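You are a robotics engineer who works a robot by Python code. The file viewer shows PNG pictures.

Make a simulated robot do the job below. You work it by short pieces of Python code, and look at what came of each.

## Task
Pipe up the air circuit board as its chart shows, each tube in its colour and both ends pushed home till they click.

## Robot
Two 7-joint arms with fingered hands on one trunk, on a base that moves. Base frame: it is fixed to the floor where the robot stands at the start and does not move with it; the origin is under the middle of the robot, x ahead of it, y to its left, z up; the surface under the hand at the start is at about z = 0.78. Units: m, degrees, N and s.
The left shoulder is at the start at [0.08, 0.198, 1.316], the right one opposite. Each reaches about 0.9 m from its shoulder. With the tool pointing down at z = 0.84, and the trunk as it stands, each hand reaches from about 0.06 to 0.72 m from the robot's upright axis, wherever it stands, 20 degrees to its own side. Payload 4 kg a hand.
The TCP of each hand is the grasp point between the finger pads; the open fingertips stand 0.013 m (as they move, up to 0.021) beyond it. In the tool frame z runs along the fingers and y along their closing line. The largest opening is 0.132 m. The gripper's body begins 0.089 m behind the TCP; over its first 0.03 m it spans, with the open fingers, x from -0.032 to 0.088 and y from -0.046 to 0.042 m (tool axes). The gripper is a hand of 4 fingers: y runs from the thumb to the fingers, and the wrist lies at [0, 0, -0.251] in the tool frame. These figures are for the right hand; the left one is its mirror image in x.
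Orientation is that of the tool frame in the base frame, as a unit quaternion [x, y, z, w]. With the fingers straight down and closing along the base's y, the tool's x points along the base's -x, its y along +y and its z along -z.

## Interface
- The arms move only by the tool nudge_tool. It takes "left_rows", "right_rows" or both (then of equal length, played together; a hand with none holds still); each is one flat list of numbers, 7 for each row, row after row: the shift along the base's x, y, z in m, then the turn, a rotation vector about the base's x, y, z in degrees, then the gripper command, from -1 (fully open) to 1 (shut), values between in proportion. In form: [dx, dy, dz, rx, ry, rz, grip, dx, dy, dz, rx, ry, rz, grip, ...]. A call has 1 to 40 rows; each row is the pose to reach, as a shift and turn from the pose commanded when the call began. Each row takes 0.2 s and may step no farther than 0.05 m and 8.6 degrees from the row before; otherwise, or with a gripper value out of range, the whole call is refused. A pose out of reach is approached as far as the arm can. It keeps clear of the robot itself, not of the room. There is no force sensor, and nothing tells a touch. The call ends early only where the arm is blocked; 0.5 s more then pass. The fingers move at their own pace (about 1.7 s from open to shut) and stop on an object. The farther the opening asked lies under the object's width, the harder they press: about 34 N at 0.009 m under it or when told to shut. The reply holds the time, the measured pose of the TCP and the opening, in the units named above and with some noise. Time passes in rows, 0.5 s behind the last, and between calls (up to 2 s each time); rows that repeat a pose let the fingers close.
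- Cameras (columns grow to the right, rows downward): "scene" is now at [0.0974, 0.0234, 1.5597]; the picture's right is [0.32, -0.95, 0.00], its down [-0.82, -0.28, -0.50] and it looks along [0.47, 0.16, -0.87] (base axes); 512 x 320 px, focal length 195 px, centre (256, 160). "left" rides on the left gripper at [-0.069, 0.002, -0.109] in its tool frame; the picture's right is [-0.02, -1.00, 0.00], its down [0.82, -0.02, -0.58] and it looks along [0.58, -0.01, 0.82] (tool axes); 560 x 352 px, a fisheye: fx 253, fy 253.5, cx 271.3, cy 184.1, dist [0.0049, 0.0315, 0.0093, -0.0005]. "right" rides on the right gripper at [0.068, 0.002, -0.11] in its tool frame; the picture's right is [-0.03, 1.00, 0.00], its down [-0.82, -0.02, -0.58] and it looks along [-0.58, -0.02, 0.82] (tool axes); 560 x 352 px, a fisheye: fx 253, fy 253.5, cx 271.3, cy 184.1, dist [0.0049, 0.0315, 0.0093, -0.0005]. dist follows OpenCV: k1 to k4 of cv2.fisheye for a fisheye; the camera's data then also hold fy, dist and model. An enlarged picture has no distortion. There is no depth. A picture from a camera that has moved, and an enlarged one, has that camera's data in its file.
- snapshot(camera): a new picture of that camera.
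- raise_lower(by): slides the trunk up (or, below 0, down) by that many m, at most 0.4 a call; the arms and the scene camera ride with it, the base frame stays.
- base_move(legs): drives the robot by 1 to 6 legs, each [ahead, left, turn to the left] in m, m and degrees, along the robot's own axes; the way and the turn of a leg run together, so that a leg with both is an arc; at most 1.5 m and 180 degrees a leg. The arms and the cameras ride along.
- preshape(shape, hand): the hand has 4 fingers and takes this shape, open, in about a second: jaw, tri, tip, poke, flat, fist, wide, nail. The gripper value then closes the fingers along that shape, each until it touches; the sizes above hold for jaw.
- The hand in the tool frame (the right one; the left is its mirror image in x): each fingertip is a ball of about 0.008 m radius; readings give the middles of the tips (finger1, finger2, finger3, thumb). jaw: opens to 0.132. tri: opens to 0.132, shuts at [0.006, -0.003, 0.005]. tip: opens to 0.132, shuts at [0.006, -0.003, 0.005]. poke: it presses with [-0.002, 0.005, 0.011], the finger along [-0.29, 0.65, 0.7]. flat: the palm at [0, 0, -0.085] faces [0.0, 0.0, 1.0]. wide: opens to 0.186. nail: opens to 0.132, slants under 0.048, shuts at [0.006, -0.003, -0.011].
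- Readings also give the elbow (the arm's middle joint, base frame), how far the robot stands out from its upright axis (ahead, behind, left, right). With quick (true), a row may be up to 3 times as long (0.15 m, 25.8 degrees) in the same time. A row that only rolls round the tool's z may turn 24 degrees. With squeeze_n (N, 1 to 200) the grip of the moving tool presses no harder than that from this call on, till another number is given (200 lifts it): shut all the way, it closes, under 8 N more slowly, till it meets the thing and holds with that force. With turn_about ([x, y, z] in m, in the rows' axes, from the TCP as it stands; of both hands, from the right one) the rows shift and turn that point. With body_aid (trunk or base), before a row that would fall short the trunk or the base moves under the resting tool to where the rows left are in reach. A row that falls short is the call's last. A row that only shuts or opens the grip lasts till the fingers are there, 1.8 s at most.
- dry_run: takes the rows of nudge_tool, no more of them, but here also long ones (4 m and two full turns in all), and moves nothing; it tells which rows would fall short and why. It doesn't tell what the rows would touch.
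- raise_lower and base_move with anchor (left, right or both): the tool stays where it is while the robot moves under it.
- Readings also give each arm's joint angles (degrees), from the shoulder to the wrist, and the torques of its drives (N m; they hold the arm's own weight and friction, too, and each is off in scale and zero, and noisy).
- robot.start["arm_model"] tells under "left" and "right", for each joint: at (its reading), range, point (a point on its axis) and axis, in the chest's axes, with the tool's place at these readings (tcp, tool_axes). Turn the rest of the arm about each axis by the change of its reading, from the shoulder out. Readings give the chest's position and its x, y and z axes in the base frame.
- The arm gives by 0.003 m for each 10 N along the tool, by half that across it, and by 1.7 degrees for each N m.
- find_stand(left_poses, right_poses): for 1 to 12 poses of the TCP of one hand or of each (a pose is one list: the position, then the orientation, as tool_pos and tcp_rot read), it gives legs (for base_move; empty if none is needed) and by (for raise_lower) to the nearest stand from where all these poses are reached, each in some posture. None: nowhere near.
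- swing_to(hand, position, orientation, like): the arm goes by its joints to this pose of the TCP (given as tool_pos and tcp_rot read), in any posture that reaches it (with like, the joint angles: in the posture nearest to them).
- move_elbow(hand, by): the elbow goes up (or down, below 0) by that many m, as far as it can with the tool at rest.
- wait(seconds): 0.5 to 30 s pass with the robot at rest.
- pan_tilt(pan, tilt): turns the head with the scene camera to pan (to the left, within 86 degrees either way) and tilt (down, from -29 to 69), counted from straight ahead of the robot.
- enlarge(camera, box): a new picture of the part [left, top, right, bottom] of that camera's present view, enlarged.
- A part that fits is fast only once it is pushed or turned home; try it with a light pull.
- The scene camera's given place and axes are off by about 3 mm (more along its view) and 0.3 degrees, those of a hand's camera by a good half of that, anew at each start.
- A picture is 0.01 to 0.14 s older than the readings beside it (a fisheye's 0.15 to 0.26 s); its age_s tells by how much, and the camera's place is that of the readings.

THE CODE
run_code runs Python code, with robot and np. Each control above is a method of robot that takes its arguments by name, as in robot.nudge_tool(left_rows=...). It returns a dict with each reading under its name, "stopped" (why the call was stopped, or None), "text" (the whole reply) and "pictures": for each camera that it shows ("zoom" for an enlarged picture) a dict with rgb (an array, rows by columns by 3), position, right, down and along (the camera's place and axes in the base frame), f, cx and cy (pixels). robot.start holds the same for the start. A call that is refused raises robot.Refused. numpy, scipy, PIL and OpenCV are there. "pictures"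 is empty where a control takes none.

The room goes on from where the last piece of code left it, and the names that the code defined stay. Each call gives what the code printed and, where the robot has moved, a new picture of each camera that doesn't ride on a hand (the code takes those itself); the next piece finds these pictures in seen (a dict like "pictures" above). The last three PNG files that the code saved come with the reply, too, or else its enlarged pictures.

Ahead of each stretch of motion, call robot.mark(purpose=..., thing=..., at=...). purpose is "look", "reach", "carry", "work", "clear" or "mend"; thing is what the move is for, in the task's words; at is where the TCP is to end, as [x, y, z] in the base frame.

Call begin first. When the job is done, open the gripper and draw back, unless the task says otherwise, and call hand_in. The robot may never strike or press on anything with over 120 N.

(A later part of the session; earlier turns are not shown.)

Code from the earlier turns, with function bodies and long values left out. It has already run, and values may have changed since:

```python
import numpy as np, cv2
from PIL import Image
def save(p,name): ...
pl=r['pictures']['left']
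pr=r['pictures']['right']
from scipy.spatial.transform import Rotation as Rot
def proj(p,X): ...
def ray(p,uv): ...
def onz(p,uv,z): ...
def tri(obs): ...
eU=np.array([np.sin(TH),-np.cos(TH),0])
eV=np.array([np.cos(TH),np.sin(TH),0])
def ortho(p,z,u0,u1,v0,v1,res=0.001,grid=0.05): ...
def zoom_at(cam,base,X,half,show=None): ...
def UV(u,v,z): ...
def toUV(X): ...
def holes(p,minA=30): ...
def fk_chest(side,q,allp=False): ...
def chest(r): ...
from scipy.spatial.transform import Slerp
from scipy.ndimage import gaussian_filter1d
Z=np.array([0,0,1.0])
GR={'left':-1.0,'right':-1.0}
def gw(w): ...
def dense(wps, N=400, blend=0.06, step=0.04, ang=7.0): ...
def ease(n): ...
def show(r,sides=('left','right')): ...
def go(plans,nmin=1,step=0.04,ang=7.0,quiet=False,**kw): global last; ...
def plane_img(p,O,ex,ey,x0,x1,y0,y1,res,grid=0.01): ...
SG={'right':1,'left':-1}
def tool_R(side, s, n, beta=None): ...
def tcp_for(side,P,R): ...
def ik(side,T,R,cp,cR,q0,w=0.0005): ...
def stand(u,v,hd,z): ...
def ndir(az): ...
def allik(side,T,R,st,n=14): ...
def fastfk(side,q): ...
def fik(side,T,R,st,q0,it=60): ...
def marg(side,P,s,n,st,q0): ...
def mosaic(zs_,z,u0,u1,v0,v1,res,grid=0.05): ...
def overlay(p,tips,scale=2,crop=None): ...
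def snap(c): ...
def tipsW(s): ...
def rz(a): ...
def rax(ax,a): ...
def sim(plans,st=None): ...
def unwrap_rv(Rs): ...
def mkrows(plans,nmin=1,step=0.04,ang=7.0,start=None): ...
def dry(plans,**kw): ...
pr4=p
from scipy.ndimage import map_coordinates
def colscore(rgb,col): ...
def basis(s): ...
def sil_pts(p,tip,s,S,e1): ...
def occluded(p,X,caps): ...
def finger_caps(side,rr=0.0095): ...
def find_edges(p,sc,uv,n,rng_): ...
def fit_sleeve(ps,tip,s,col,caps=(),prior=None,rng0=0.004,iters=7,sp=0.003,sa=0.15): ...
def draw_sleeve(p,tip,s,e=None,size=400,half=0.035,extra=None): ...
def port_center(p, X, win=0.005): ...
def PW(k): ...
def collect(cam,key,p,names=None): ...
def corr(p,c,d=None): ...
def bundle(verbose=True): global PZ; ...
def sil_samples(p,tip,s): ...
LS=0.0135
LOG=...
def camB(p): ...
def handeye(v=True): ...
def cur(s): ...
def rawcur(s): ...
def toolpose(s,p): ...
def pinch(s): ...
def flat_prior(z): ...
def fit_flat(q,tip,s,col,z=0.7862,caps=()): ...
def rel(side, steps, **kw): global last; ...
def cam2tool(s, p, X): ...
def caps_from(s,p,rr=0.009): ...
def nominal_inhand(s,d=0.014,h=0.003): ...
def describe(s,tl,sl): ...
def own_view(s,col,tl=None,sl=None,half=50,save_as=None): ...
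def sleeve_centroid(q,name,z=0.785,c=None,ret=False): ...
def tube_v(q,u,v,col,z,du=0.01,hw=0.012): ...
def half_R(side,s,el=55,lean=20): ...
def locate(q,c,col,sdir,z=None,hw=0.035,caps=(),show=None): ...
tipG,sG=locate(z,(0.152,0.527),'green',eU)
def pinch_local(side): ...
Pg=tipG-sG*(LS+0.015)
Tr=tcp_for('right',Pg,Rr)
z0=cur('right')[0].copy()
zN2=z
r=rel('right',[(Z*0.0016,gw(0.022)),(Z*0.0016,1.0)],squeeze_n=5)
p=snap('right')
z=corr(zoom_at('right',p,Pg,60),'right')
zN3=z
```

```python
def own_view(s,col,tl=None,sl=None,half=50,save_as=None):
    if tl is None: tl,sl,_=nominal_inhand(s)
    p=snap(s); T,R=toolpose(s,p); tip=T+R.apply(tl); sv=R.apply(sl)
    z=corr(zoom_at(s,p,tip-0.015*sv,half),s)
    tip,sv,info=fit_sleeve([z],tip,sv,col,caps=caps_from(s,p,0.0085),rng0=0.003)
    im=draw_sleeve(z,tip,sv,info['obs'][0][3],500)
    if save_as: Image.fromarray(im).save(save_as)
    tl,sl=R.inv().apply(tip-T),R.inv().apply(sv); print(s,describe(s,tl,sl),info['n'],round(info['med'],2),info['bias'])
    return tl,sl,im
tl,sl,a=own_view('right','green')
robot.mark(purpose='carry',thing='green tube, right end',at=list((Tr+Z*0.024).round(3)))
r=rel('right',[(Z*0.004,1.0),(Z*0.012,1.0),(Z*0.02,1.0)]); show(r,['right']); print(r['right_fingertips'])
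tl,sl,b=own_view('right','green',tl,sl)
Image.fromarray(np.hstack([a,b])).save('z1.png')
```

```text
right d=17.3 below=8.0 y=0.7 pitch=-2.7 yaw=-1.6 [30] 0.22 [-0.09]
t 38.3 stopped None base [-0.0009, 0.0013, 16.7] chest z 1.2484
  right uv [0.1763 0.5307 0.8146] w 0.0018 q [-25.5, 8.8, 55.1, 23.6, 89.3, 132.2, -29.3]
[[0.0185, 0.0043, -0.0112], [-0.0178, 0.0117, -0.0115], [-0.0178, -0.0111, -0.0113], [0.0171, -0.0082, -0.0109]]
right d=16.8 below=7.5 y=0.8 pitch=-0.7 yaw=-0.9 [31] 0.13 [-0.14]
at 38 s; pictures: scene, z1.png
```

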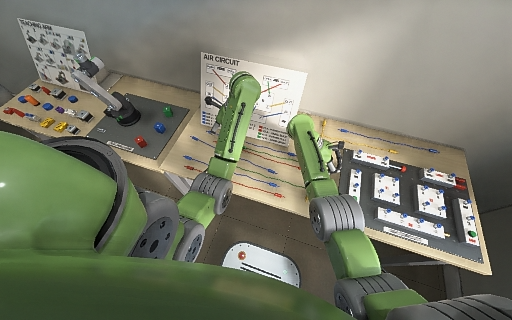

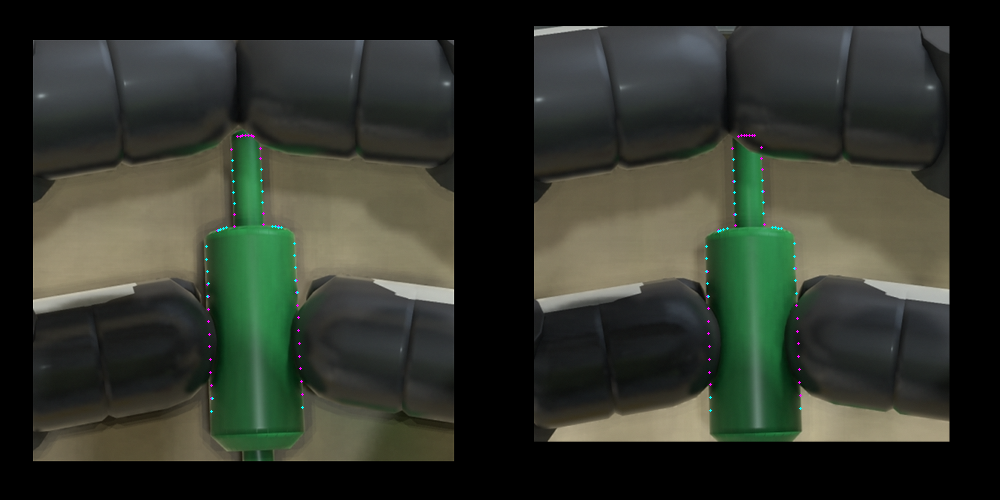

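```python
Rh=half_R('right',eU,el=45,lean=12); Th=tcp_for('right',UV(0.175,0.532,0.85),Rh)
plan={'right':[(Th,Rh,1.0)]}
if dry(plan,ang=5):
    r=go(plan,ang=5); print(r['right_fingertips'])
    tl,sl,c=own_view('right','green',tl,sl,half=60,save_as='z1.png')
    S=snap('scene'); z=zoom_at('scene',S,pinch('right'),42,'z3.png'); zsr=corr(z,'scene')
```

```text
11 rows: every row is in reach
t 40.8 stopped None base [-0.0009, 0.0013, 16.7] chest z 1.2487
  right uv [0.1925 0.5342 0.8378] w 0.0018 q [-2.6, -16.6, 68.3, 58.7, 137.9, 121.7, -41.2]
[[0.0185, 0.0043, -0.0112], [-0.0178, 0.0117, -0.0115], [-0.0178, -0.0111, -0.0113], [0.0171, -0.0082, -0.0109]]
right d=16.6 below=7.5 y=0.8 pitch=1.5 yaw=-1.5 [31] 0.08 [-0.91]
at 41 s; pictures: scene, z1.png, z3.png
```

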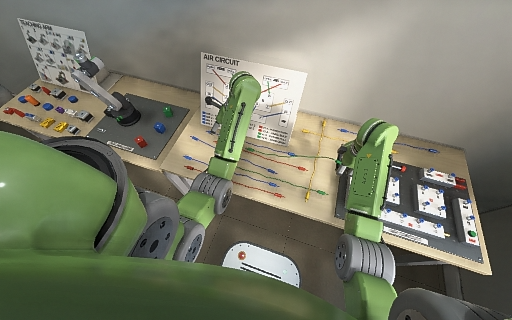

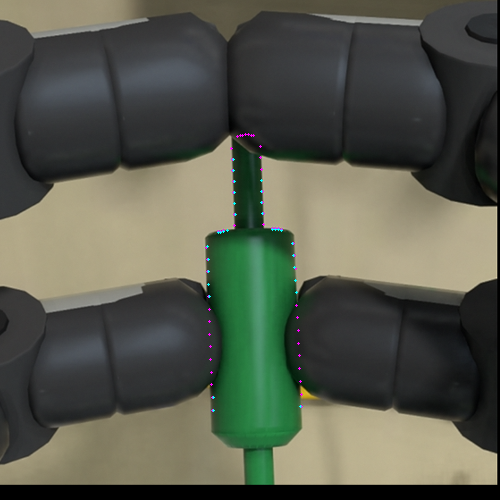

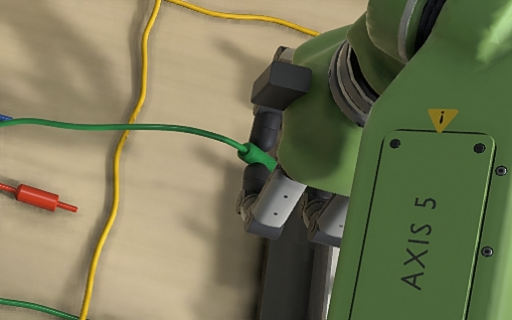

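```python
HP={'right':dict(beta=np.radians(45),px=-0.018,pz=-0.0115),'left':dict(beta=np.radians(35),px=0.018,pz=0.001)}
def tool_R(side,s,n,beta=None):
    b=HP[side]['beta'] if beta is None else beta
    s=s/np.linalg.norm(s); n=n-(n@s)*s; n=n/np.linalg.norm(n)
    z=np.cos(b)*s-np.sin(b)*n; xc=np.sin(b)*s+np.cos(b)*n
    x=SG[side]*xc; y=np.cross(z,x); return Rot.from_matrix(np.stack([x,y,z],1))
def pinch_local(side): return np.array([HP[side]['px']*SG[side],0,HP[side]['pz']])
def pinch(s): T,R=cur(s); return T+R.apply(pinch_local(s))
def nominal_inhand(s,d=0.015,h=0.002):
    b=HP[s]['beta']; sl=np.array([SG[s]*np.sin(b),0,np.cos(b)]); nl=np.array([SG[s]*np.cos(b),0,-np.sin(b)])
    return pinch_local(s)+sl*(d+LS)-nl*h,sl,nl
def wp(side,P,R,g): return (tcp_for(side,P,R),R,g)
def mid(R0,R1,f): return Slerp([0,1],Rot.concatenate([R0,R1]))(f)
IN={'right':(tl,sl)}
Ri=tool_R('right',-Z,ndir(-75)); RLi=tool_R('left',-Z,ndir(195))
for P in (UV(0.19,0.53,1.03),UV(0.17,0.55,1.03)):
    planB={'right':[wp('right',P,Ri,1.0)],'left':[wp('left',UV(-0.12,0.48,0.89),RLi,gw(0.04))]}
    dry(planB,step=0.025,ang=6); sim(planB)
```

```text
16 rows: every row is in reach
right 14 [28, 27, 27, 25, 24, 22, 21, 19, 18, 16, 15, 15, 15, 15] [  6. -10.  39. 117. 149. 129.  31.]
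left 14 [5, 8, 9, 10, 10, 10, 11, 12, 13, 14, 17, 21, 23, 23] [  10.  -21.   64.   76.   92. -141. -103.]
16 rows: every row is in reach
right 14 [28, 27, 27, 25, 24, 22, 21, 19, 18, 17, 16, 16, 16, 16] [  1.  -6.  36. 115. 148. 127.  34.]
left 14 [5, 8, 9, 10, 10, 10, 11, 12, 13, 14, 17, 21, 23, 23] [  10.  -21.   64.   76.   92. -141. -103.]
at 41 s; pictures: scene
```

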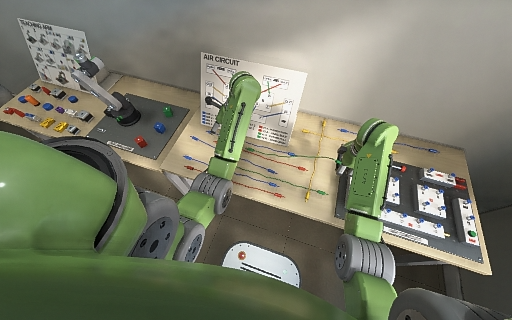

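```python
planB={'right':[wp('right',UV(0.19,0.53,1.03),Ri,1.0)],'left':[wp('left',UV(-0.12,0.48,0.89),RLi,gw(0.04))]}
robot.mark(purpose='carry',thing='green tube',at=list(planB['right'][-1][0].round(3)))
r=robot.preshape(shape='jaw',hand='left'); last=r; GR['left']=-1.0
r=go(planB,step=0.02,ang=6); print(r['right_fingertips'],r['left_fingertips'])
tl,sl,c=own_view('right','green',*IN['right'],half=60,save_as='z1.png')
pl4=snap('left'); Image.fromarray(overlay(pl4,tipsW('left'))).save('z2.png')
S=snap('scene'); z=zoom_at('scene',S,UV(0.08,0.53,0.93),90,'z3.png')
```

```text
t 46.1 stopped None base [-0.0009, 0.0013, 16.7] chest z 1.2564
  right uv [0.1915 0.5255 1.0118] w 0.0018 q [6.3, -28.7, 63.6, 102.0, 157.8, 115.2, 36.6]
  left uv [-0.1078  0.4841  0.9001] w 0.0411 q [9.8, -24.3, 68.0, 72.2, 88.1, -136.6, -108.1]
[[0.0185, 0.0043, -0.0112], [-0.0178, 0.0117, -0.0115], [-0.0178, -0.0111, -0.0113], [0.0171, -0.0082, -0.0109]] [[-0.0183, 0.0268, 0.0046], [0.0185, 0.0272, 0.0055], [0.0178, -0.0274, 0.0048], [-0.0175, -0.0278, 0.0046]]
right d=16.9 below=11.7 y=0.2 pitch=1.2 yaw=-1.2 [31] 0.27 [-0.13]
at 46 s; pictures: scene, z1.png, z2.png, z3.png
```

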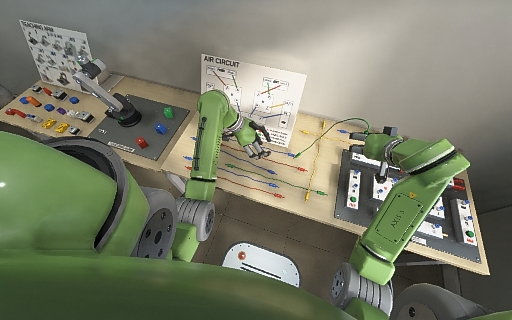

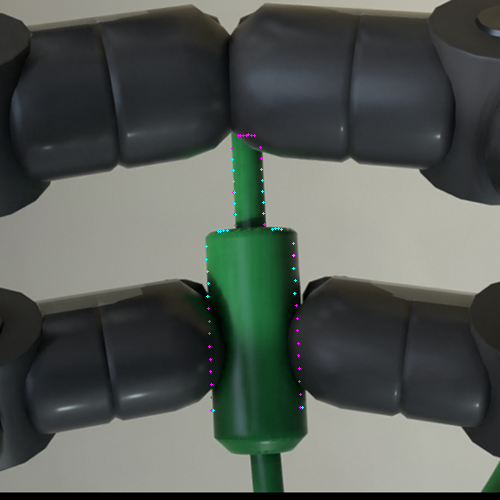

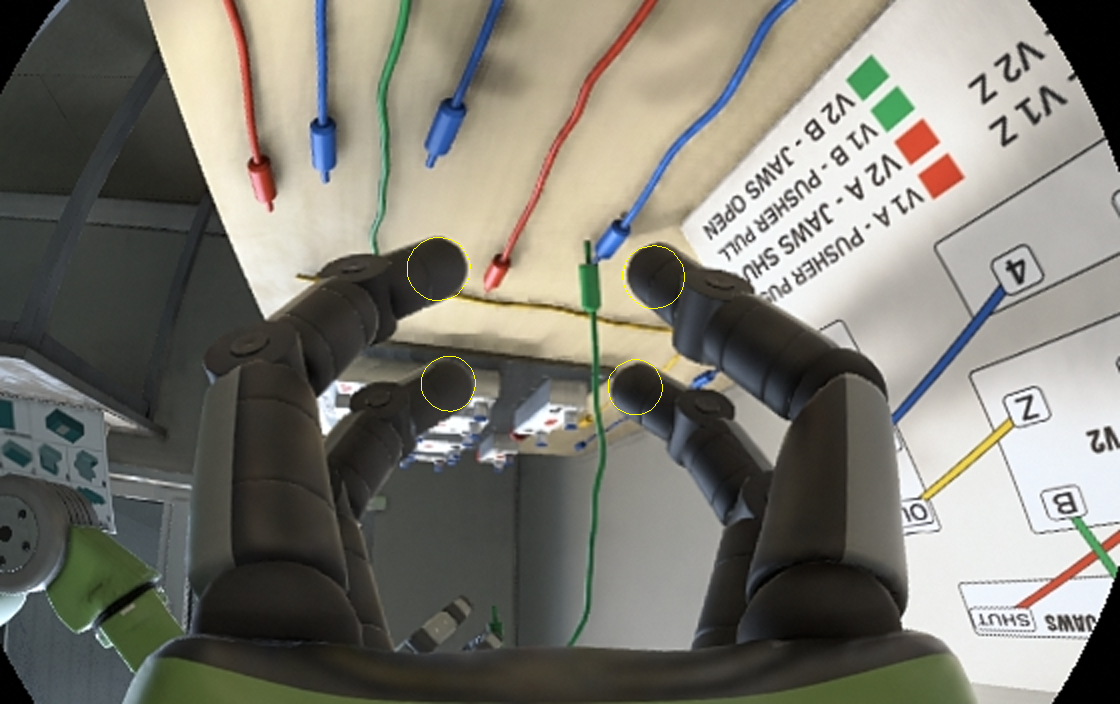

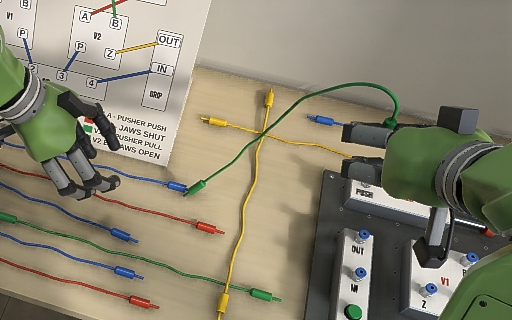

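```python
def find_edges(p,sc,uv,n,rng_):
    k=np.arange(-rng_-3,rng_+3.01,0.5); pts=uv[:,None]+k[None,:,None]*n[:,None]; tg=np.stack([-n[:,1],n[:,0]],1)
    samp=lambda A: sum(map_coordinates(A,[(pts+o*tg[:,None])[...,1],(pts+o*tg[:,None])[...,0]],order=1,mode='nearest') for o in (-1,0,1))/3
    g=-gaussian_filter1d(samp(sc),2.2,axis=1,order=1); i=np.argmax(g[:,6:-6],1)+6; j=np.arange(len(uv)); b0=g[j,i]
    rgb=p['rgb'].astype(np.float32); G=np.sqrt(sum(gaussian_filter1d(samp(rgb[...,c]),1.6,axis=1,order=1)**2 for c in range(3)))
    idx=np.arange(len(k))[None]; Gm=np.where((idx>=i[:,None]-2)&(idx<=i[:,None]+5),G,0); i=np.clip(np.argmax(Gm,1),1,len(k)-2)
    a,b,c=G[j,i-1],G[j,i],G[j,i+1]; off=k[i]+0.5*np.clip(0.5*(a-c)/np.minimum(a-2*b+c,-1e-9),-1,1)
    H,W=sc.shape; ok=(b0>0.008)&(uv[:,0]>3)&(uv[:,0]<W-4)&(uv[:,1]>3)&(uv[:,1]<H-4)
    return off,ok
for nm,q in (('on table, open',zN2),('closed',zN3)):
    t,s,info=fit_sleeve([q],tipG,sG,'green',rng0=0.002,caps=[(Pg+eV*0.012,0.009),(Pg-eV*0.012,0.009),(tipG+Z*0.025-eU*0.002,0.01)] if nm=='closed' else ()); print(nm,toUV(t-0.028*s).round(4),toUV(s).round(3),info['n'],info['bias'],round(info['med'],2))
tl,sl,c=own_view('right','green',*IN['right'],half=60)
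X,res=tri([(corr(z,'scene'),(186,196)),(pl4,(294,120.5))]); X2,_=tri([(corr(z,'scene'),(204,182)),(pl4,(295.5,155.5))]); print(toUV(X),res,toUV(X2))
s_=(X-X2)/np.linalg.norm(X-X2)
za=corr(zoom_at('scene',S,X-0.02*s_,42),'scene'); zb_=corr(zoom_at('left',pl4,X-0.02*s_,35),'left')
tipL,sL,info=fit_sleeve([za,zb_],X,s_,'green',rng0=0.003,sp=0.01); print(toUV(tipL).round(4),toUV(sL).round(3),info['n'],info['bias'],round(info['med'],2))
Image.fromarray(np.hstack([c,draw_sleeve(za,tipL,sL,info['obs'][0][3],500),draw_sleeve(zb_,tipL,sL,info['obs'][1][3],500)])).save('z1.png')
```

```text
on table, open [0.1577 0.5281 0.7882] [ 1.     0.003 -0.031] [57] [-1.07] 0.25
closed [0.158  0.5293 0.7796] [ 0.998  0.03  -0.049] [26] [-0.13] 0.22
right d=15.9 below=5.3 y=0.6 pitch=4.0 yaw=-1.7 [31] 0.1 [-0.07]
[0.01457304 0.54572474 0.77850924] [0.00071465 0.00071465] [0.0331703  0.55342146 0.81584163]
[0.0129 0.5452 0.7805] [-0.522 -0.244 -0.817] [53, 59] [-0.21 -0.19] 0.17
at 46 s; pictures: z1.png
```

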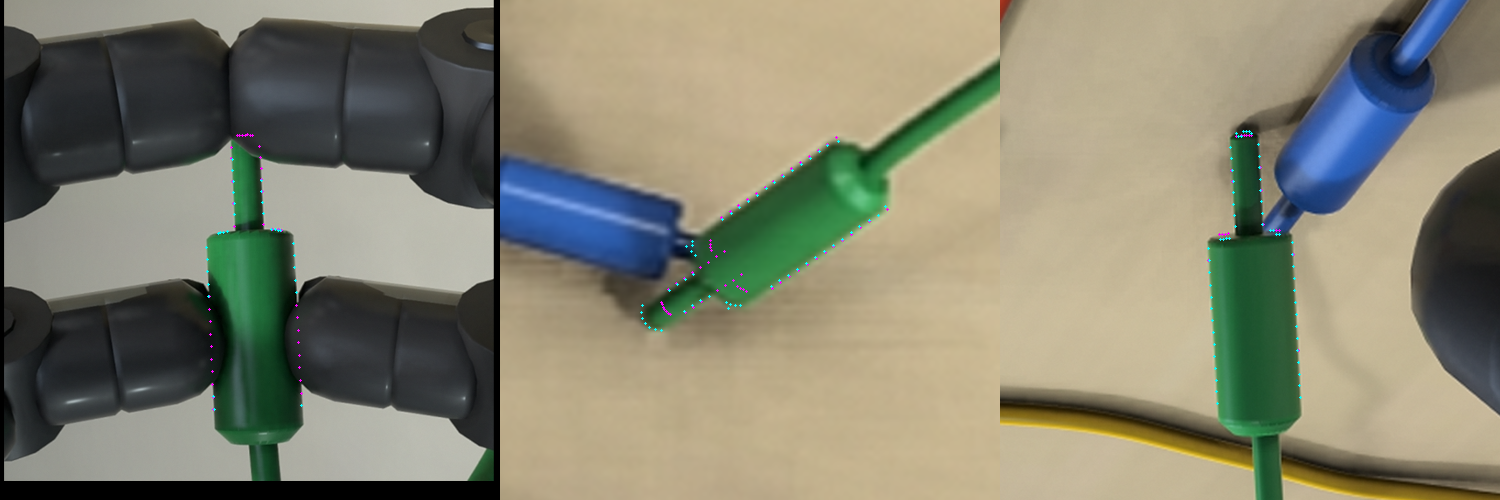

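```python
IN['right']=(tl,sl)
HP['left']=dict(beta=np.radians(38),px=0.018,pz=0.005)
def n_for(s,az=None):
    # side of the sleeve away from the way its tube leans
    h=np.array([s[0],s[1],0]); h=h/np.linalg.norm(h) if az is None else ndir(az)
    n=h-(h@s)*s; return n/np.linalg.norm(n)
nL=n_for(sL); RL=tool_R('left',sL,nL); PL=tipL-sL*(LS+0.014)
print(toUV(nL).round(2),toUV(RL.apply([0,0,1])).round(2),toUV(PL).round(3))
back=-RL.apply([0,0,1])*0.012+nL*0.022
T,R=cur('left')
plan={'left':[wp('left',PL+back+nL*0.045,mid(R,RL,0.75),gw(0.034)),wp('left',PL+back,RL,gw(0.03))]}
if dry(plan):
    robot.mark(purpose='reach',thing='green tube, free end',at=list(tcp_for('left',PL,RL).round(3)))
    r=go(plan,step=0.025,ang=6); print(r['left_fingertips'])
    p=snap('left'); LOG['left'].append((*rawcur('left'),p)); S=snap('scene')
    za=corr(zoom_at('scene',S,PL,42,'z2.png'),'scene'); zb_=corr(zoom_at('left',p,PL,60),'left')
    T,R=toolpose('left',p); Image.fromarray(overlay(zb_,[T+R.apply(t) for t in r['left_fingertips']],2)).save('z1.png')
```

```text
[-0.74 -0.35  0.58] [ 0.04  0.02 -1.  ] [0.027 0.552 0.803]
7 rows: every row is in reach
t 49.1 stopped None base [-0.0009, 0.0013, 16.7] chest z 1.2557
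  left uv [0.0232 0.5519 0.8342] w 0.0301 q [-22.7, 11.8, 49.7, 43.3, 48.3, -129.0, -84.0]
[[-0.0185, 0.0239, 0.0046], [0.0176, 0.0239, 0.005], [0.0178, -0.0238, 0.005], [-0.0184, -0.0226, 0.0066]]
at 49 s; pictures: scene, z2.png, z1.png
```

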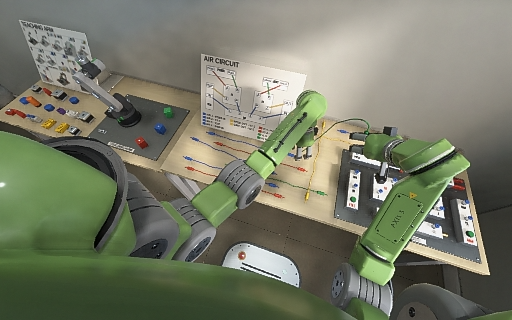

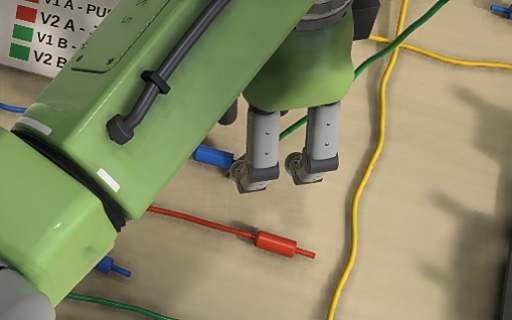

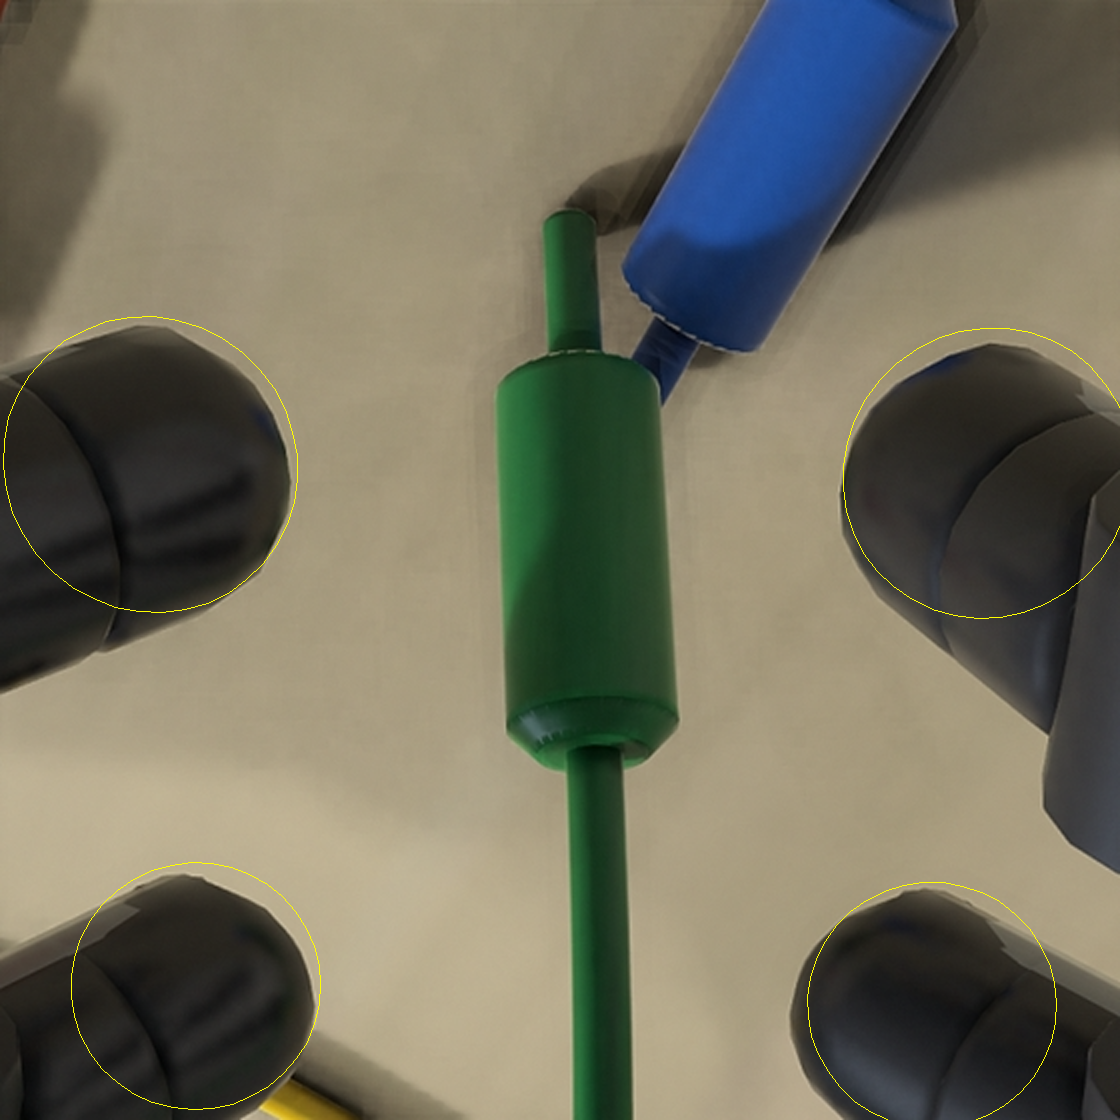

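```python
t2,s2,info=fit_sleeve([zb_],tipL,sL,'green',rng0=0.003,prior=lambda t,s: np.repeat(np.concatenate([[(t[2]-0.7806)/0.001],(s-sL)/0.06]),10))
print(toUV(t2).round(4),toUV(s2).round(3),info['n'],info['bias'],round(info['med'],2))
t3,s3,info=fit_sleeve([zb_],tipL,sL,'green',rng0=0.003,sp=0.01,sa=0.3); print('free',toUV(t3).round(4),toUV(s3).round(3),info['bias'])
Tc,Rc=toolpose('left',p); T,R=cur('left'); print('cam-derived minus reading',toUV(Tc-T).round(4))
PL=t2-s2*(LS+0.014); RL=tool_R('left',s2,n_for(s2,None) if False else nL)
print('turn',np.degrees((RL*R.inv()).as_rotvec()).round(1),'shift',toUV(tcp_for('left',PL,RL)-Tc).round(4))
```

```text
[0.0105 0.5444 0.7805] [-0.514 -0.304 -0.802] [53] [-0.76] 0.14
free [0.0108 0.5445 0.7797] [-0.519 -0.307 -0.798] [-0.53]
cam-derived minus reading [-0.0015 -0.0009  0.0004]
turn [-0.7  2.8  2. ] shift [ 0.0171  0.0099 -0.0269]
at 49 s; pictures: none, as the robot has not moved
```

```python
def go(plans,nmin=1,step=0.04,ang=7.0,quiet=False,start=None,tail=None,**kw):
    global last
    rows,traj=mkrows(plans,nmin,step,ang,start)
    for s in plans: GR[s]=plans[s][-1][2]
    if tail:
        for s in plans:
            k=s+'_rows'; GR[s]=tail.get(s,GR[s]); rows[k]=rows[k]+rows[k][-7:-1]+[GR[s]]
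    r=robot.nudge_tool(**rows,**kw); last=r
    if not quiet or r['stopped']: show(r,list(plans))
    return r
r=go({'left':[wp('left',PL,RL,gw(0.024))]},nmin=4,start={'left':(Tc,Rc)},tail={'left':1.0},squeeze_n=10); print(r['left_fingertips'])
tl,sl,c=own_view('left','green',*nominal_inhand('left',0.014,0)[:2],half=60,save_as='z1.png'); IN['left']=(tl,sl)
S=snap('scene'); za=corr(zoom_at('scene',S,PL,42,'z2.png'),'scene')
```

```text
t 51.6 stopped None base [-0.0009, 0.0013, 16.7] chest z 1.2557
  left uv [0.0398 0.5608 0.8064] w 0.0042 q [-23.3, 20.8, 40.8, 36.9, 45.6, -122.7, -85.2]
[[-0.0181, 0.0116, 0.0049], [0.0178, 0.0069, 0.0045], [0.0184, -0.0054, 0.0058], [-0.0176, -0.0119, 0.0047]]
left d=13.3 below=1.2 y=-0.5 pitch=3.8 yaw=2.0 [37] 0.2 [-0.9]
at 52 s; pictures: scene, z1.png, z2.png
```

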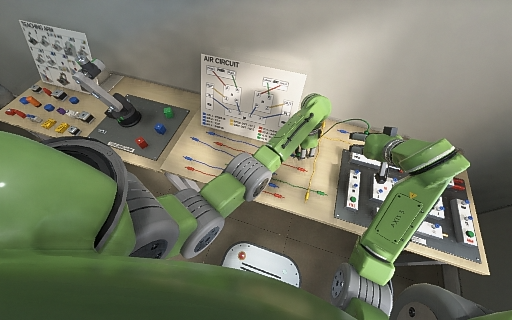

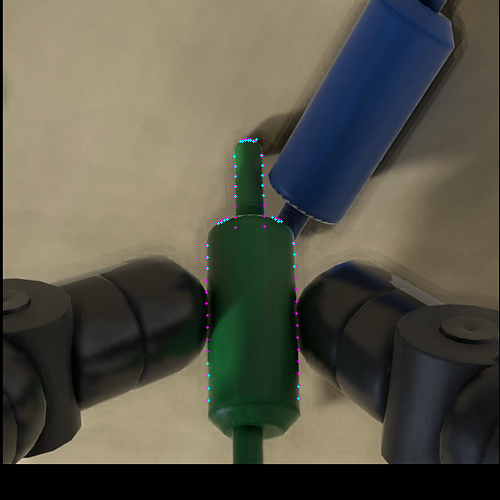

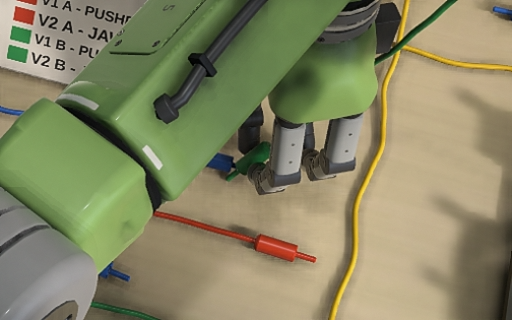

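```python
def hold_R(side,az):
    # tool orientation that puts the held sleeve straight down, the wrist leaning to azimuth az
    tl,sl=IN[side]; R=tool_R(side,-Z,ndir(az)); s=R.apply(sl); ax=np.cross(s,-Z); return Rot.from_rotvec(ax/max(np.linalg.norm(ax),1e-9)*np.arcsin(np.linalg.norm(ax)))*R
def tipwp(side,tip,R,g=1.0): return (tip-R.apply(IN[side][0]),R,g)
def tipnow(side): T,R=cur(side); return T+R.apply(IN[side][0])
def nomR(side,az): return tool_R(side,-Z,ndir(az))
T,R=cur('left')
planC={'left':[(T+Z*0.025,R,1.0),tipwp('left',UV(0.01,0.615,0.875),nomR('left',195))],'right':[tipwp('right',UV(0.16,0.56,0.90),nomR('right',-78))]}
if dry(planC,step=0.025,ang=6):
    sim(planC)
    robot.mark(purpose='carry',thing='green tube to JAWS OPEN and V2 B',at=list(tipwp('left',PW('OPEN'),nomR('left',195))[0].round(3)))
    r=go(planC,step=0.025,ang=6)
    IN['left']=own_view('left','green',*IN['left'],half=60,save_as='z1.png')[:2]
    IN['right']=own_view('right','green',*IN['right'],half=60,save_as='z2.png')[:2]
```

```text
9 rows: every row is in reach
left 8 [37, 36, 37, 39, 41, 44, 45, 46] [  -6.   17.   37.   60.   75. -118. -108.]
right 8 [8, 9, 8, 8, 7, 6, 6, 5] [ -2. -15.  31. 110. 159.  97.  51.]
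t 54.0 stopped None base [-0.0009, 0.0013, 16.7] chest z 1.2557
  left uv [0.0218 0.6202 0.9166] w 0.0036 q [-6.3, 11.6, 48.6, 51.1, 72.2, -114.4, -111.3]
  right uv [0.1626 0.5524 0.9105] w 0.0018 q [-1.6, -26.2, 48.1, 99.2, 161.4, 91.8, 52.2]
left d=13.1 below=1.1 y=0.2 pitch=1.8 yaw=1.9 [37] 0.12 [-0.17]
right d=16.1 below=5.0 y=0.6 pitch=0.1 yaw=-0.6 [31] 0.09 [-0.09]
at 54 s; pictures: scene, z1.png, z2.png
```

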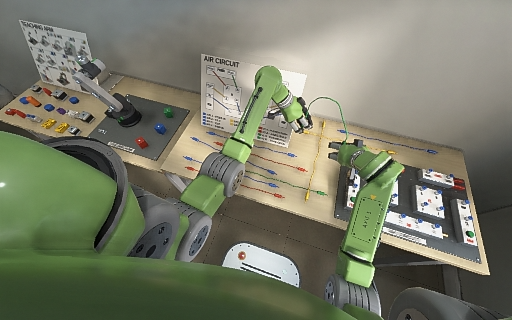

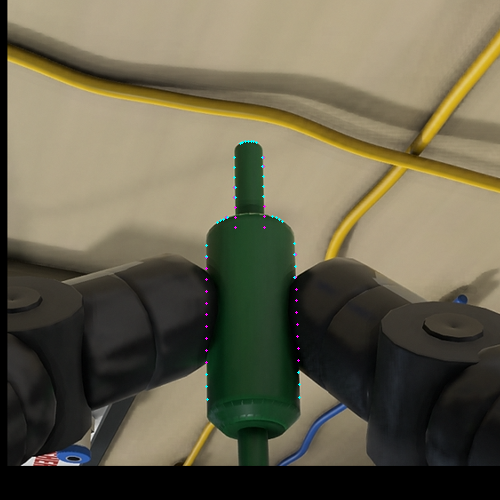

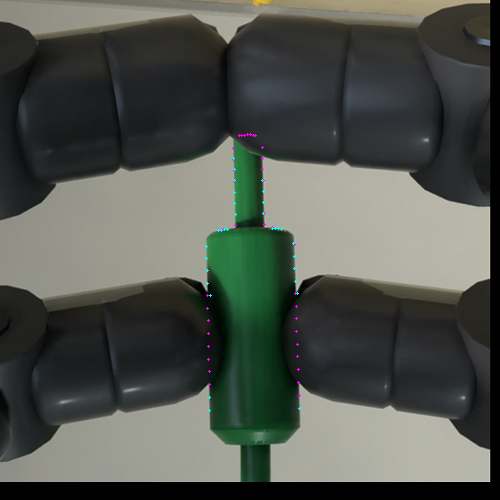

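```python
def base_to(u,v,hd=17.0,**kw):
    global last
    x,y,h=last['robot x, y, heading']; d=UV(u,v,0)[:2]-np.array([x,y]); a=np.radians(h); dh=hd-h
    if abs(dh)<1.0: dh=0
    leg=[float(d@[np.cos(a),np.sin(a)]),float(d@[-np.sin(a),np.cos(a)]),float(dh)]
    r=robot.base_move(legs=[leg],**kw); last=r; show(r); return r
def baseuv(): x,y,h=last['robot x, y, heading']; return toUV([x,y,0])[:2]
r=base_to(0.505,-0.005); print(baseuv(),toUV(tipnow('left')).round(4),toUV(tipnow('right')).round(4))
pL=snap('left'); pR=snap('right'); S=snap('scene')
Image.fromarray(np.vstack([pL['rgb'],pR['rgb']]).astype(np.uint8)).save('z1.png')
z=zoom_at('scene',S,UV(0.56,0.58,0.88),75,'z2.png')
```

```text
t 60.7 stopped stopped in leg 1: the robot was blocked (the scanner: something stands in the base's way); the commanded pose is now the measured one base [0.1147, -0.351, 16.6] chest z 1.2564
  left uv [0.3931 0.6168 0.9171] w 0.0038 q [-6.2, 11.6, 48.6, 51.1, 72.3, -114.4, -111.3]
  right uv [0.5345 0.5501 0.9121] w 0.0018 q [-1.6, -26.1, 48.1, 99.2, 161.4, 91.8, 52.2]
[ 0.36925645 -0.00260121] [0.3846 0.6131 0.8759] [0.5322 0.5588 0.9021]
at 61 s; pictures: scene, z1.png, z2.png
```

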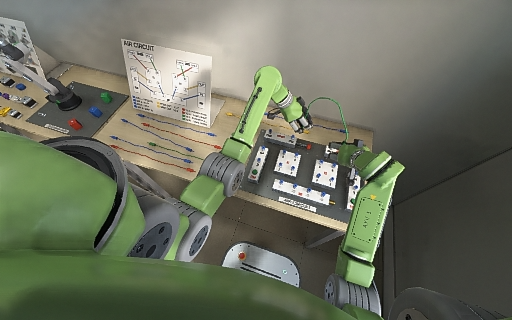

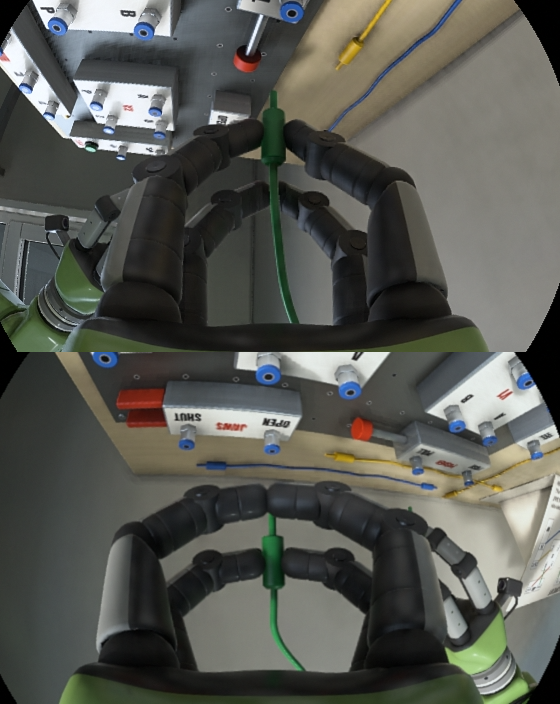

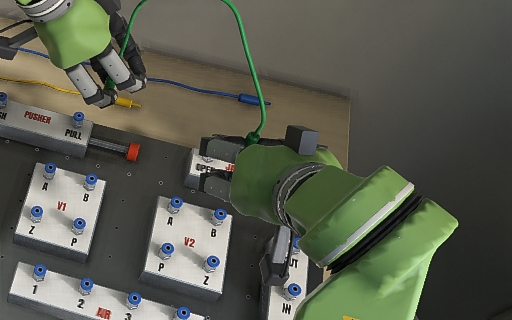

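```python
print(last['stands out']); print('leg foot',toUV(onz(S,(308,246),0)).round(3),'base front',toUV(onz(S,(262,243),0.3)).round(3),'floor line',toUV(onz(S,(395,205),0)).round(2),toUV(onz(S,(510,145),0)).round(2))
robot.mark(purpose='look',thing="what blocks the base beside the board",at=list(cur('right')[0].round(3)))
r=robot.pan_tilt(pan=-20,tilt=62); last=r
S=snap('scene'); Image.fromarray(cv2.resize(np.clip((S['rgb']/255.)**0.6*255,0,255).astype(np.uint8),None,fx=2,fy=2,interpolation=cv2.INTER_CUBIC)).save('z1.png')
```

```text
[0.666, 0.275, 0.275, 0.275]
leg foot [0.658 0.353 0.   ] base front [0.344 0.241 0.3  ] floor line [1.26 0.84 0.  ] [2.31 1.75 0.  ]
at 62 s; pictures: scene, z1.png
```

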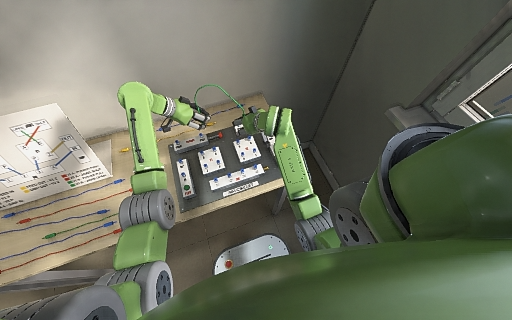

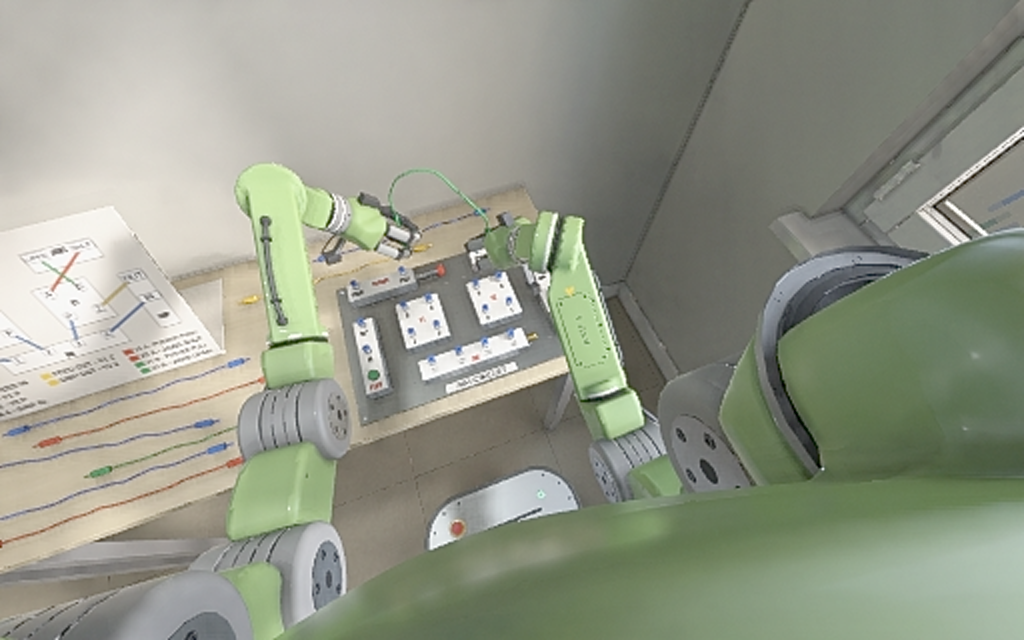

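```python
q=dict(pr); q.pop('model'); q.pop('fy'); q.update(f=250.0,cx=535.8,cy=535.8)
for uv in ((265,62),(115,180)): print(toUV(onz(q,uv,0)).round(3))
def bright(p,s=2): return cv2.resize(np.clip((p['rgb']/255.)**0.55*255,0,255).astype(np.uint8),None,fx=s,fy=s,interpolation=cv2.INTER_CUBIC)
Image.fromarray(bright(pl4)).save('z1.png'); Image.fromarray(bright(pl)).save('z2.png'); Image.fromarray(bright(pr4)).save('z3.png')
```

```text
[ 0.54  -0.237  0.   ]
[ 1.079 -0.254  0.   ]
at 62 s; pictures: z1.png, z2.png, z3.png
```

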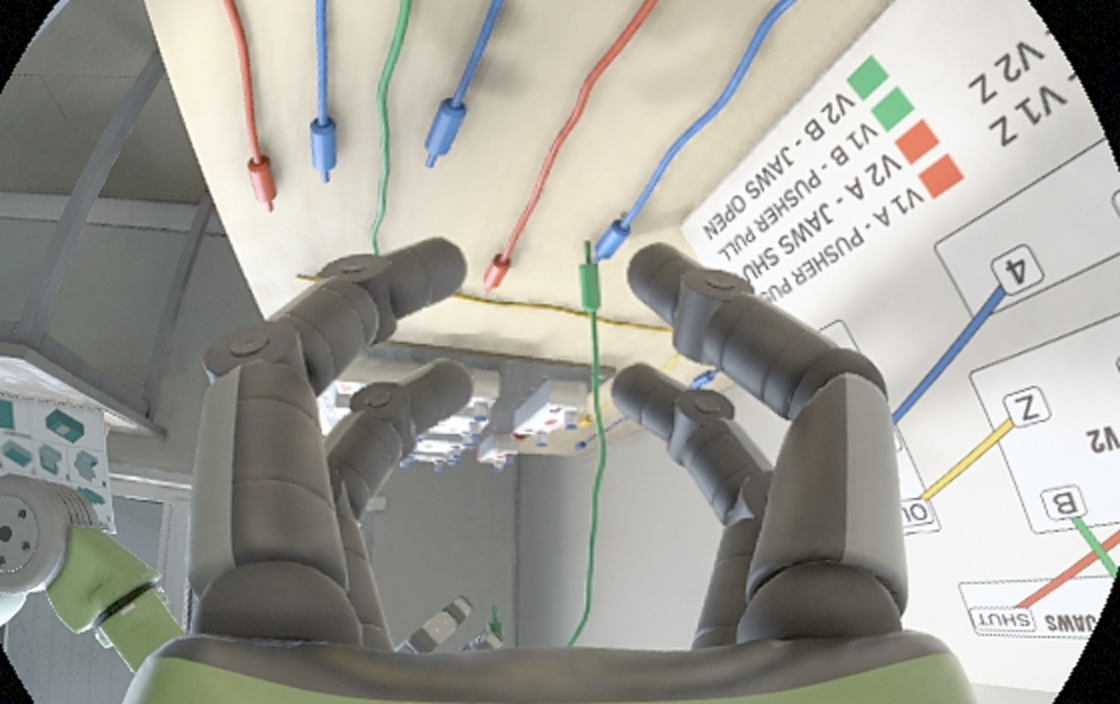

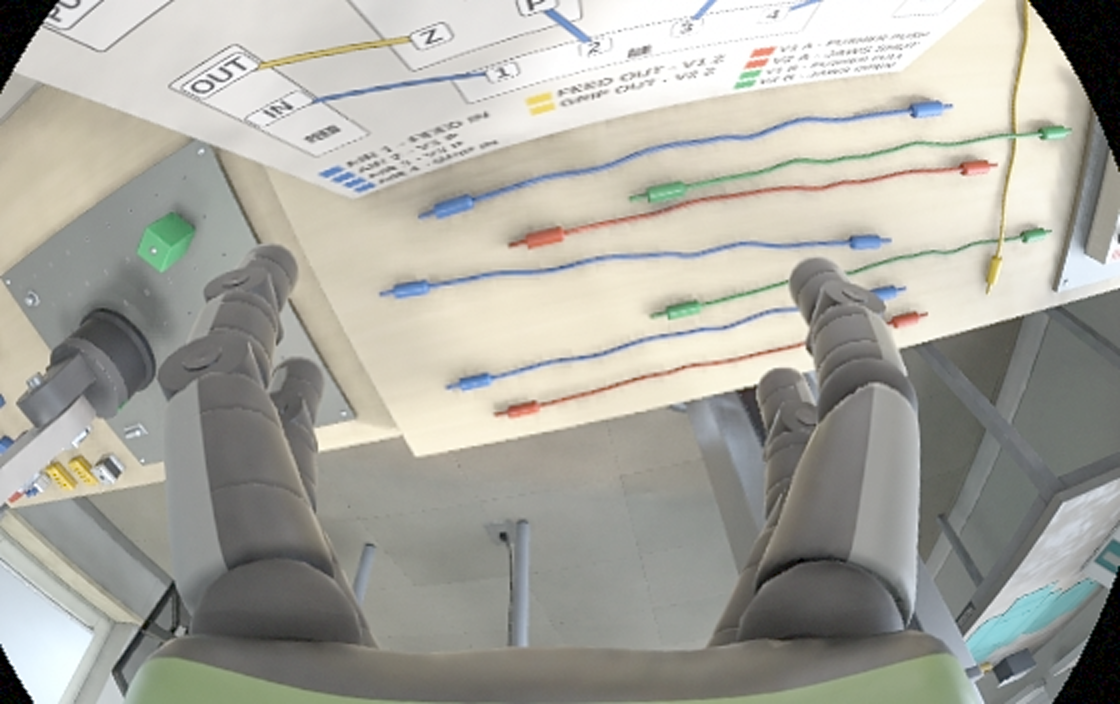

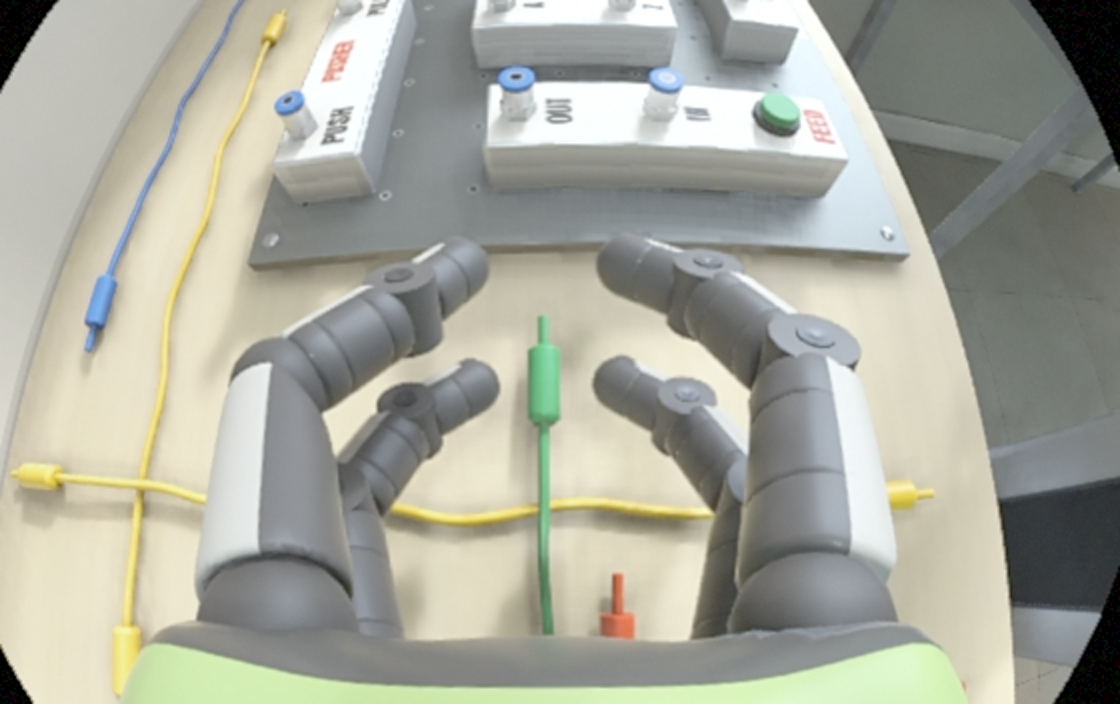

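```python
for azr,ur in ((-90,0.66),(-100,0.66),(-105,0.67)):
    planD={'left':[tipwp('left',PW('OPEN')+Z*0.04-eU*0.04,hold_R('left',195)),tipwp('left',PW('OPEN')+Z*0.014,hold_R('left',195))],'right':[tipwp('right',UV(ur,0.54,0.93),nomR('right',azr))]}
    dry(planD,step=0.025,ang=6); sim(planD)
for az in (-80,-90):
    dry({'right':[tipwp('right',PW('V2B')-Z*0.018,nomR('right',az))]}); sim({'right':[tipwp('right',PW('V2B')-Z*0.018,nomR('right',az))]})
```

```text
8 rows: every row is in reach
left 6 [51, 53, 54, 54, 53, 53] [ -21.   24.   28.   55.   59.  -96. -112.]
right 6 [4, 4, 4, 4, 5, 5] [ 16. -17.  36. 111. 159. 104.  44.]
8 rows: every row is in reach
left 6 [51, 53, 54, 54, 53, 53] [ -21.   24.   28.   55.   59.  -96. -112.]
right 6 [5, 7, 10, 13, 14, 15] [  9. -18.  36. 112. 149. 102.  57.]
8 rows: every row is in reach
left 6 [51, 53, 54, 54, 53, 53] [ -21.   24.   28.   55.   59.  -96. -112.]
right 6 [5, 8, 12, 16, 19, 20] [  8. -18.  36. 111. 144. 103.  62.]
3 rows: every row is in reach
right 3 [1, -1, -1] [ -1. -25.  27. 106. 164.  76.  58.]
3 rows: every row is in reach
right 3 [5, 7, 10] [ -8. -27.  30. 105. 154.  75.  76.]
at 62 s; pictures: scene
```

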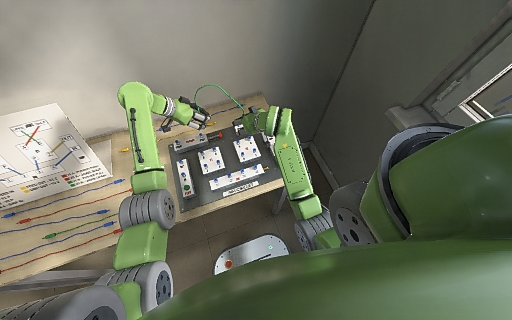

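```python
def record(cam,key,p,names,half=30):
    got=[]
    for k in names:
        uv=proj(p,PW(k)); H,W=p['rgb'].shape[:2]
        if 14<uv[0]<W-14 and 10<uv[1]<H-10: got+=collect(cam,key,zoom_at(cam,p,PW(k),half if cam!='scene' else 42),[k])
    print(cam,key,got)
LOG['left'].append((*rawcur('left'),pL)); LOG['right'].append((*rawcur('right'),pR))
record('left','f',pL,['PULL','V1B','V1P','V2A','V2B','V2P','AIR3','AIR2']); record('right','f',pR,['OPEN','SHUT','V2A','V2B','PULL','V1B','V1A','GOUT']); record('scene','s3',S,['FIN','AIR1','AIR4','V1A','PULL','V2A','PUSH'])
bundle(); handeye()
planD={'left':[tipwp('left',PW('OPEN')+Z*0.04-eU*0.04,hold_R('left',195)),tipwp('left',PW('OPEN')+Z*0.014,hold_R('left',195))],'right':[tipwp('right',UV(0.66,0.54,0.93),nomR('right',-100))]}
robot.mark(purpose='carry',thing='green tube end to JAWS OPEN',at=list(tipwp('left',PW('OPEN'),hold_R('left',195))[0].round(3)))
r=go(planD,step=0.025,ang=6)
pL=snap('left'); pR=snap('right'); S=snap('scene'); X=PW('OPEN')+Z*0.018
zL=zoom_at('left',pL,X,60,'z1.png'); zR=zoom_at('right',pR,X,35,'z2.png'); zS=zoom_at('scene',S,X,42,'z3.png')
```

```text
left f ['V1B', 'V2A', 'V2B', 'V2P', 'AIR3']
right f ['OPEN', 'SHUT', 'V2A', 'V2B', 'PULL']
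scene s3 ['FIN', 'AIR1', 'AIR4', 'V1A', 'PULL', 'V2A', 'PUSH']
scene [ 0.97  0.04 -0.91] [-0.102 -0.11   0.073]
left [ 0.15 -1.66 -0.46] [0.116 0.013 0.055]
right [-1.28 -0.92 -0.99] [-0.059  0.005 -0.172]
PZ 0.8327379472179579 rms px 0.8486461571632085
{('left', 'f'): [0.0, -0.1, -0.0], ('right', 'a'): [0.0, 0.1, 0.0], ('right', 'b'): [0.1, 0.1, 0.1], ('right', 'd'): [0.1, -0.1, -0.1], ('right', 'e'): [0.1, -0.0, -0.1], ('right', 'f'): [-0.5, -0.1, -0.1], ('scene', 's0'): [0.0, -0.0, -0.0], ('scene', 's1'): [0.0, 0.0, -0.0], ('scene', 's2'): [-0.0, 0.1, 0.0], ('scene', 's3'): [0.0, -0.1, -0.0]}
right [ 0.0689  0.0022 -0.1101 -0.0006 -0.0003 -0.0017] res mm 0.51 rot dev 0.19
left [-6.880e-02  2.400e-03 -1.099e-01  1.000e-04 -1.000e-03 -1.000e-04] res mm 0.57 rot dev 0.18
t 64.9 stopped None base [0.1147, -0.3511, 16.6] chest z 1.2554
  left uv [0.5303 0.6141 0.8875] w 0.0038 q [-20.9, 19.3, 38.1, 47.8, 58.2, -93.9, -113.8]
  right uv [0.659  0.53   0.9386] w 0.0018 q [9.6, -28.1, 51.1, 103.1, 151.4, 97.4, 59.3]
at 65 s; pictures: scene, z1.png, z2.png, z3.png
```

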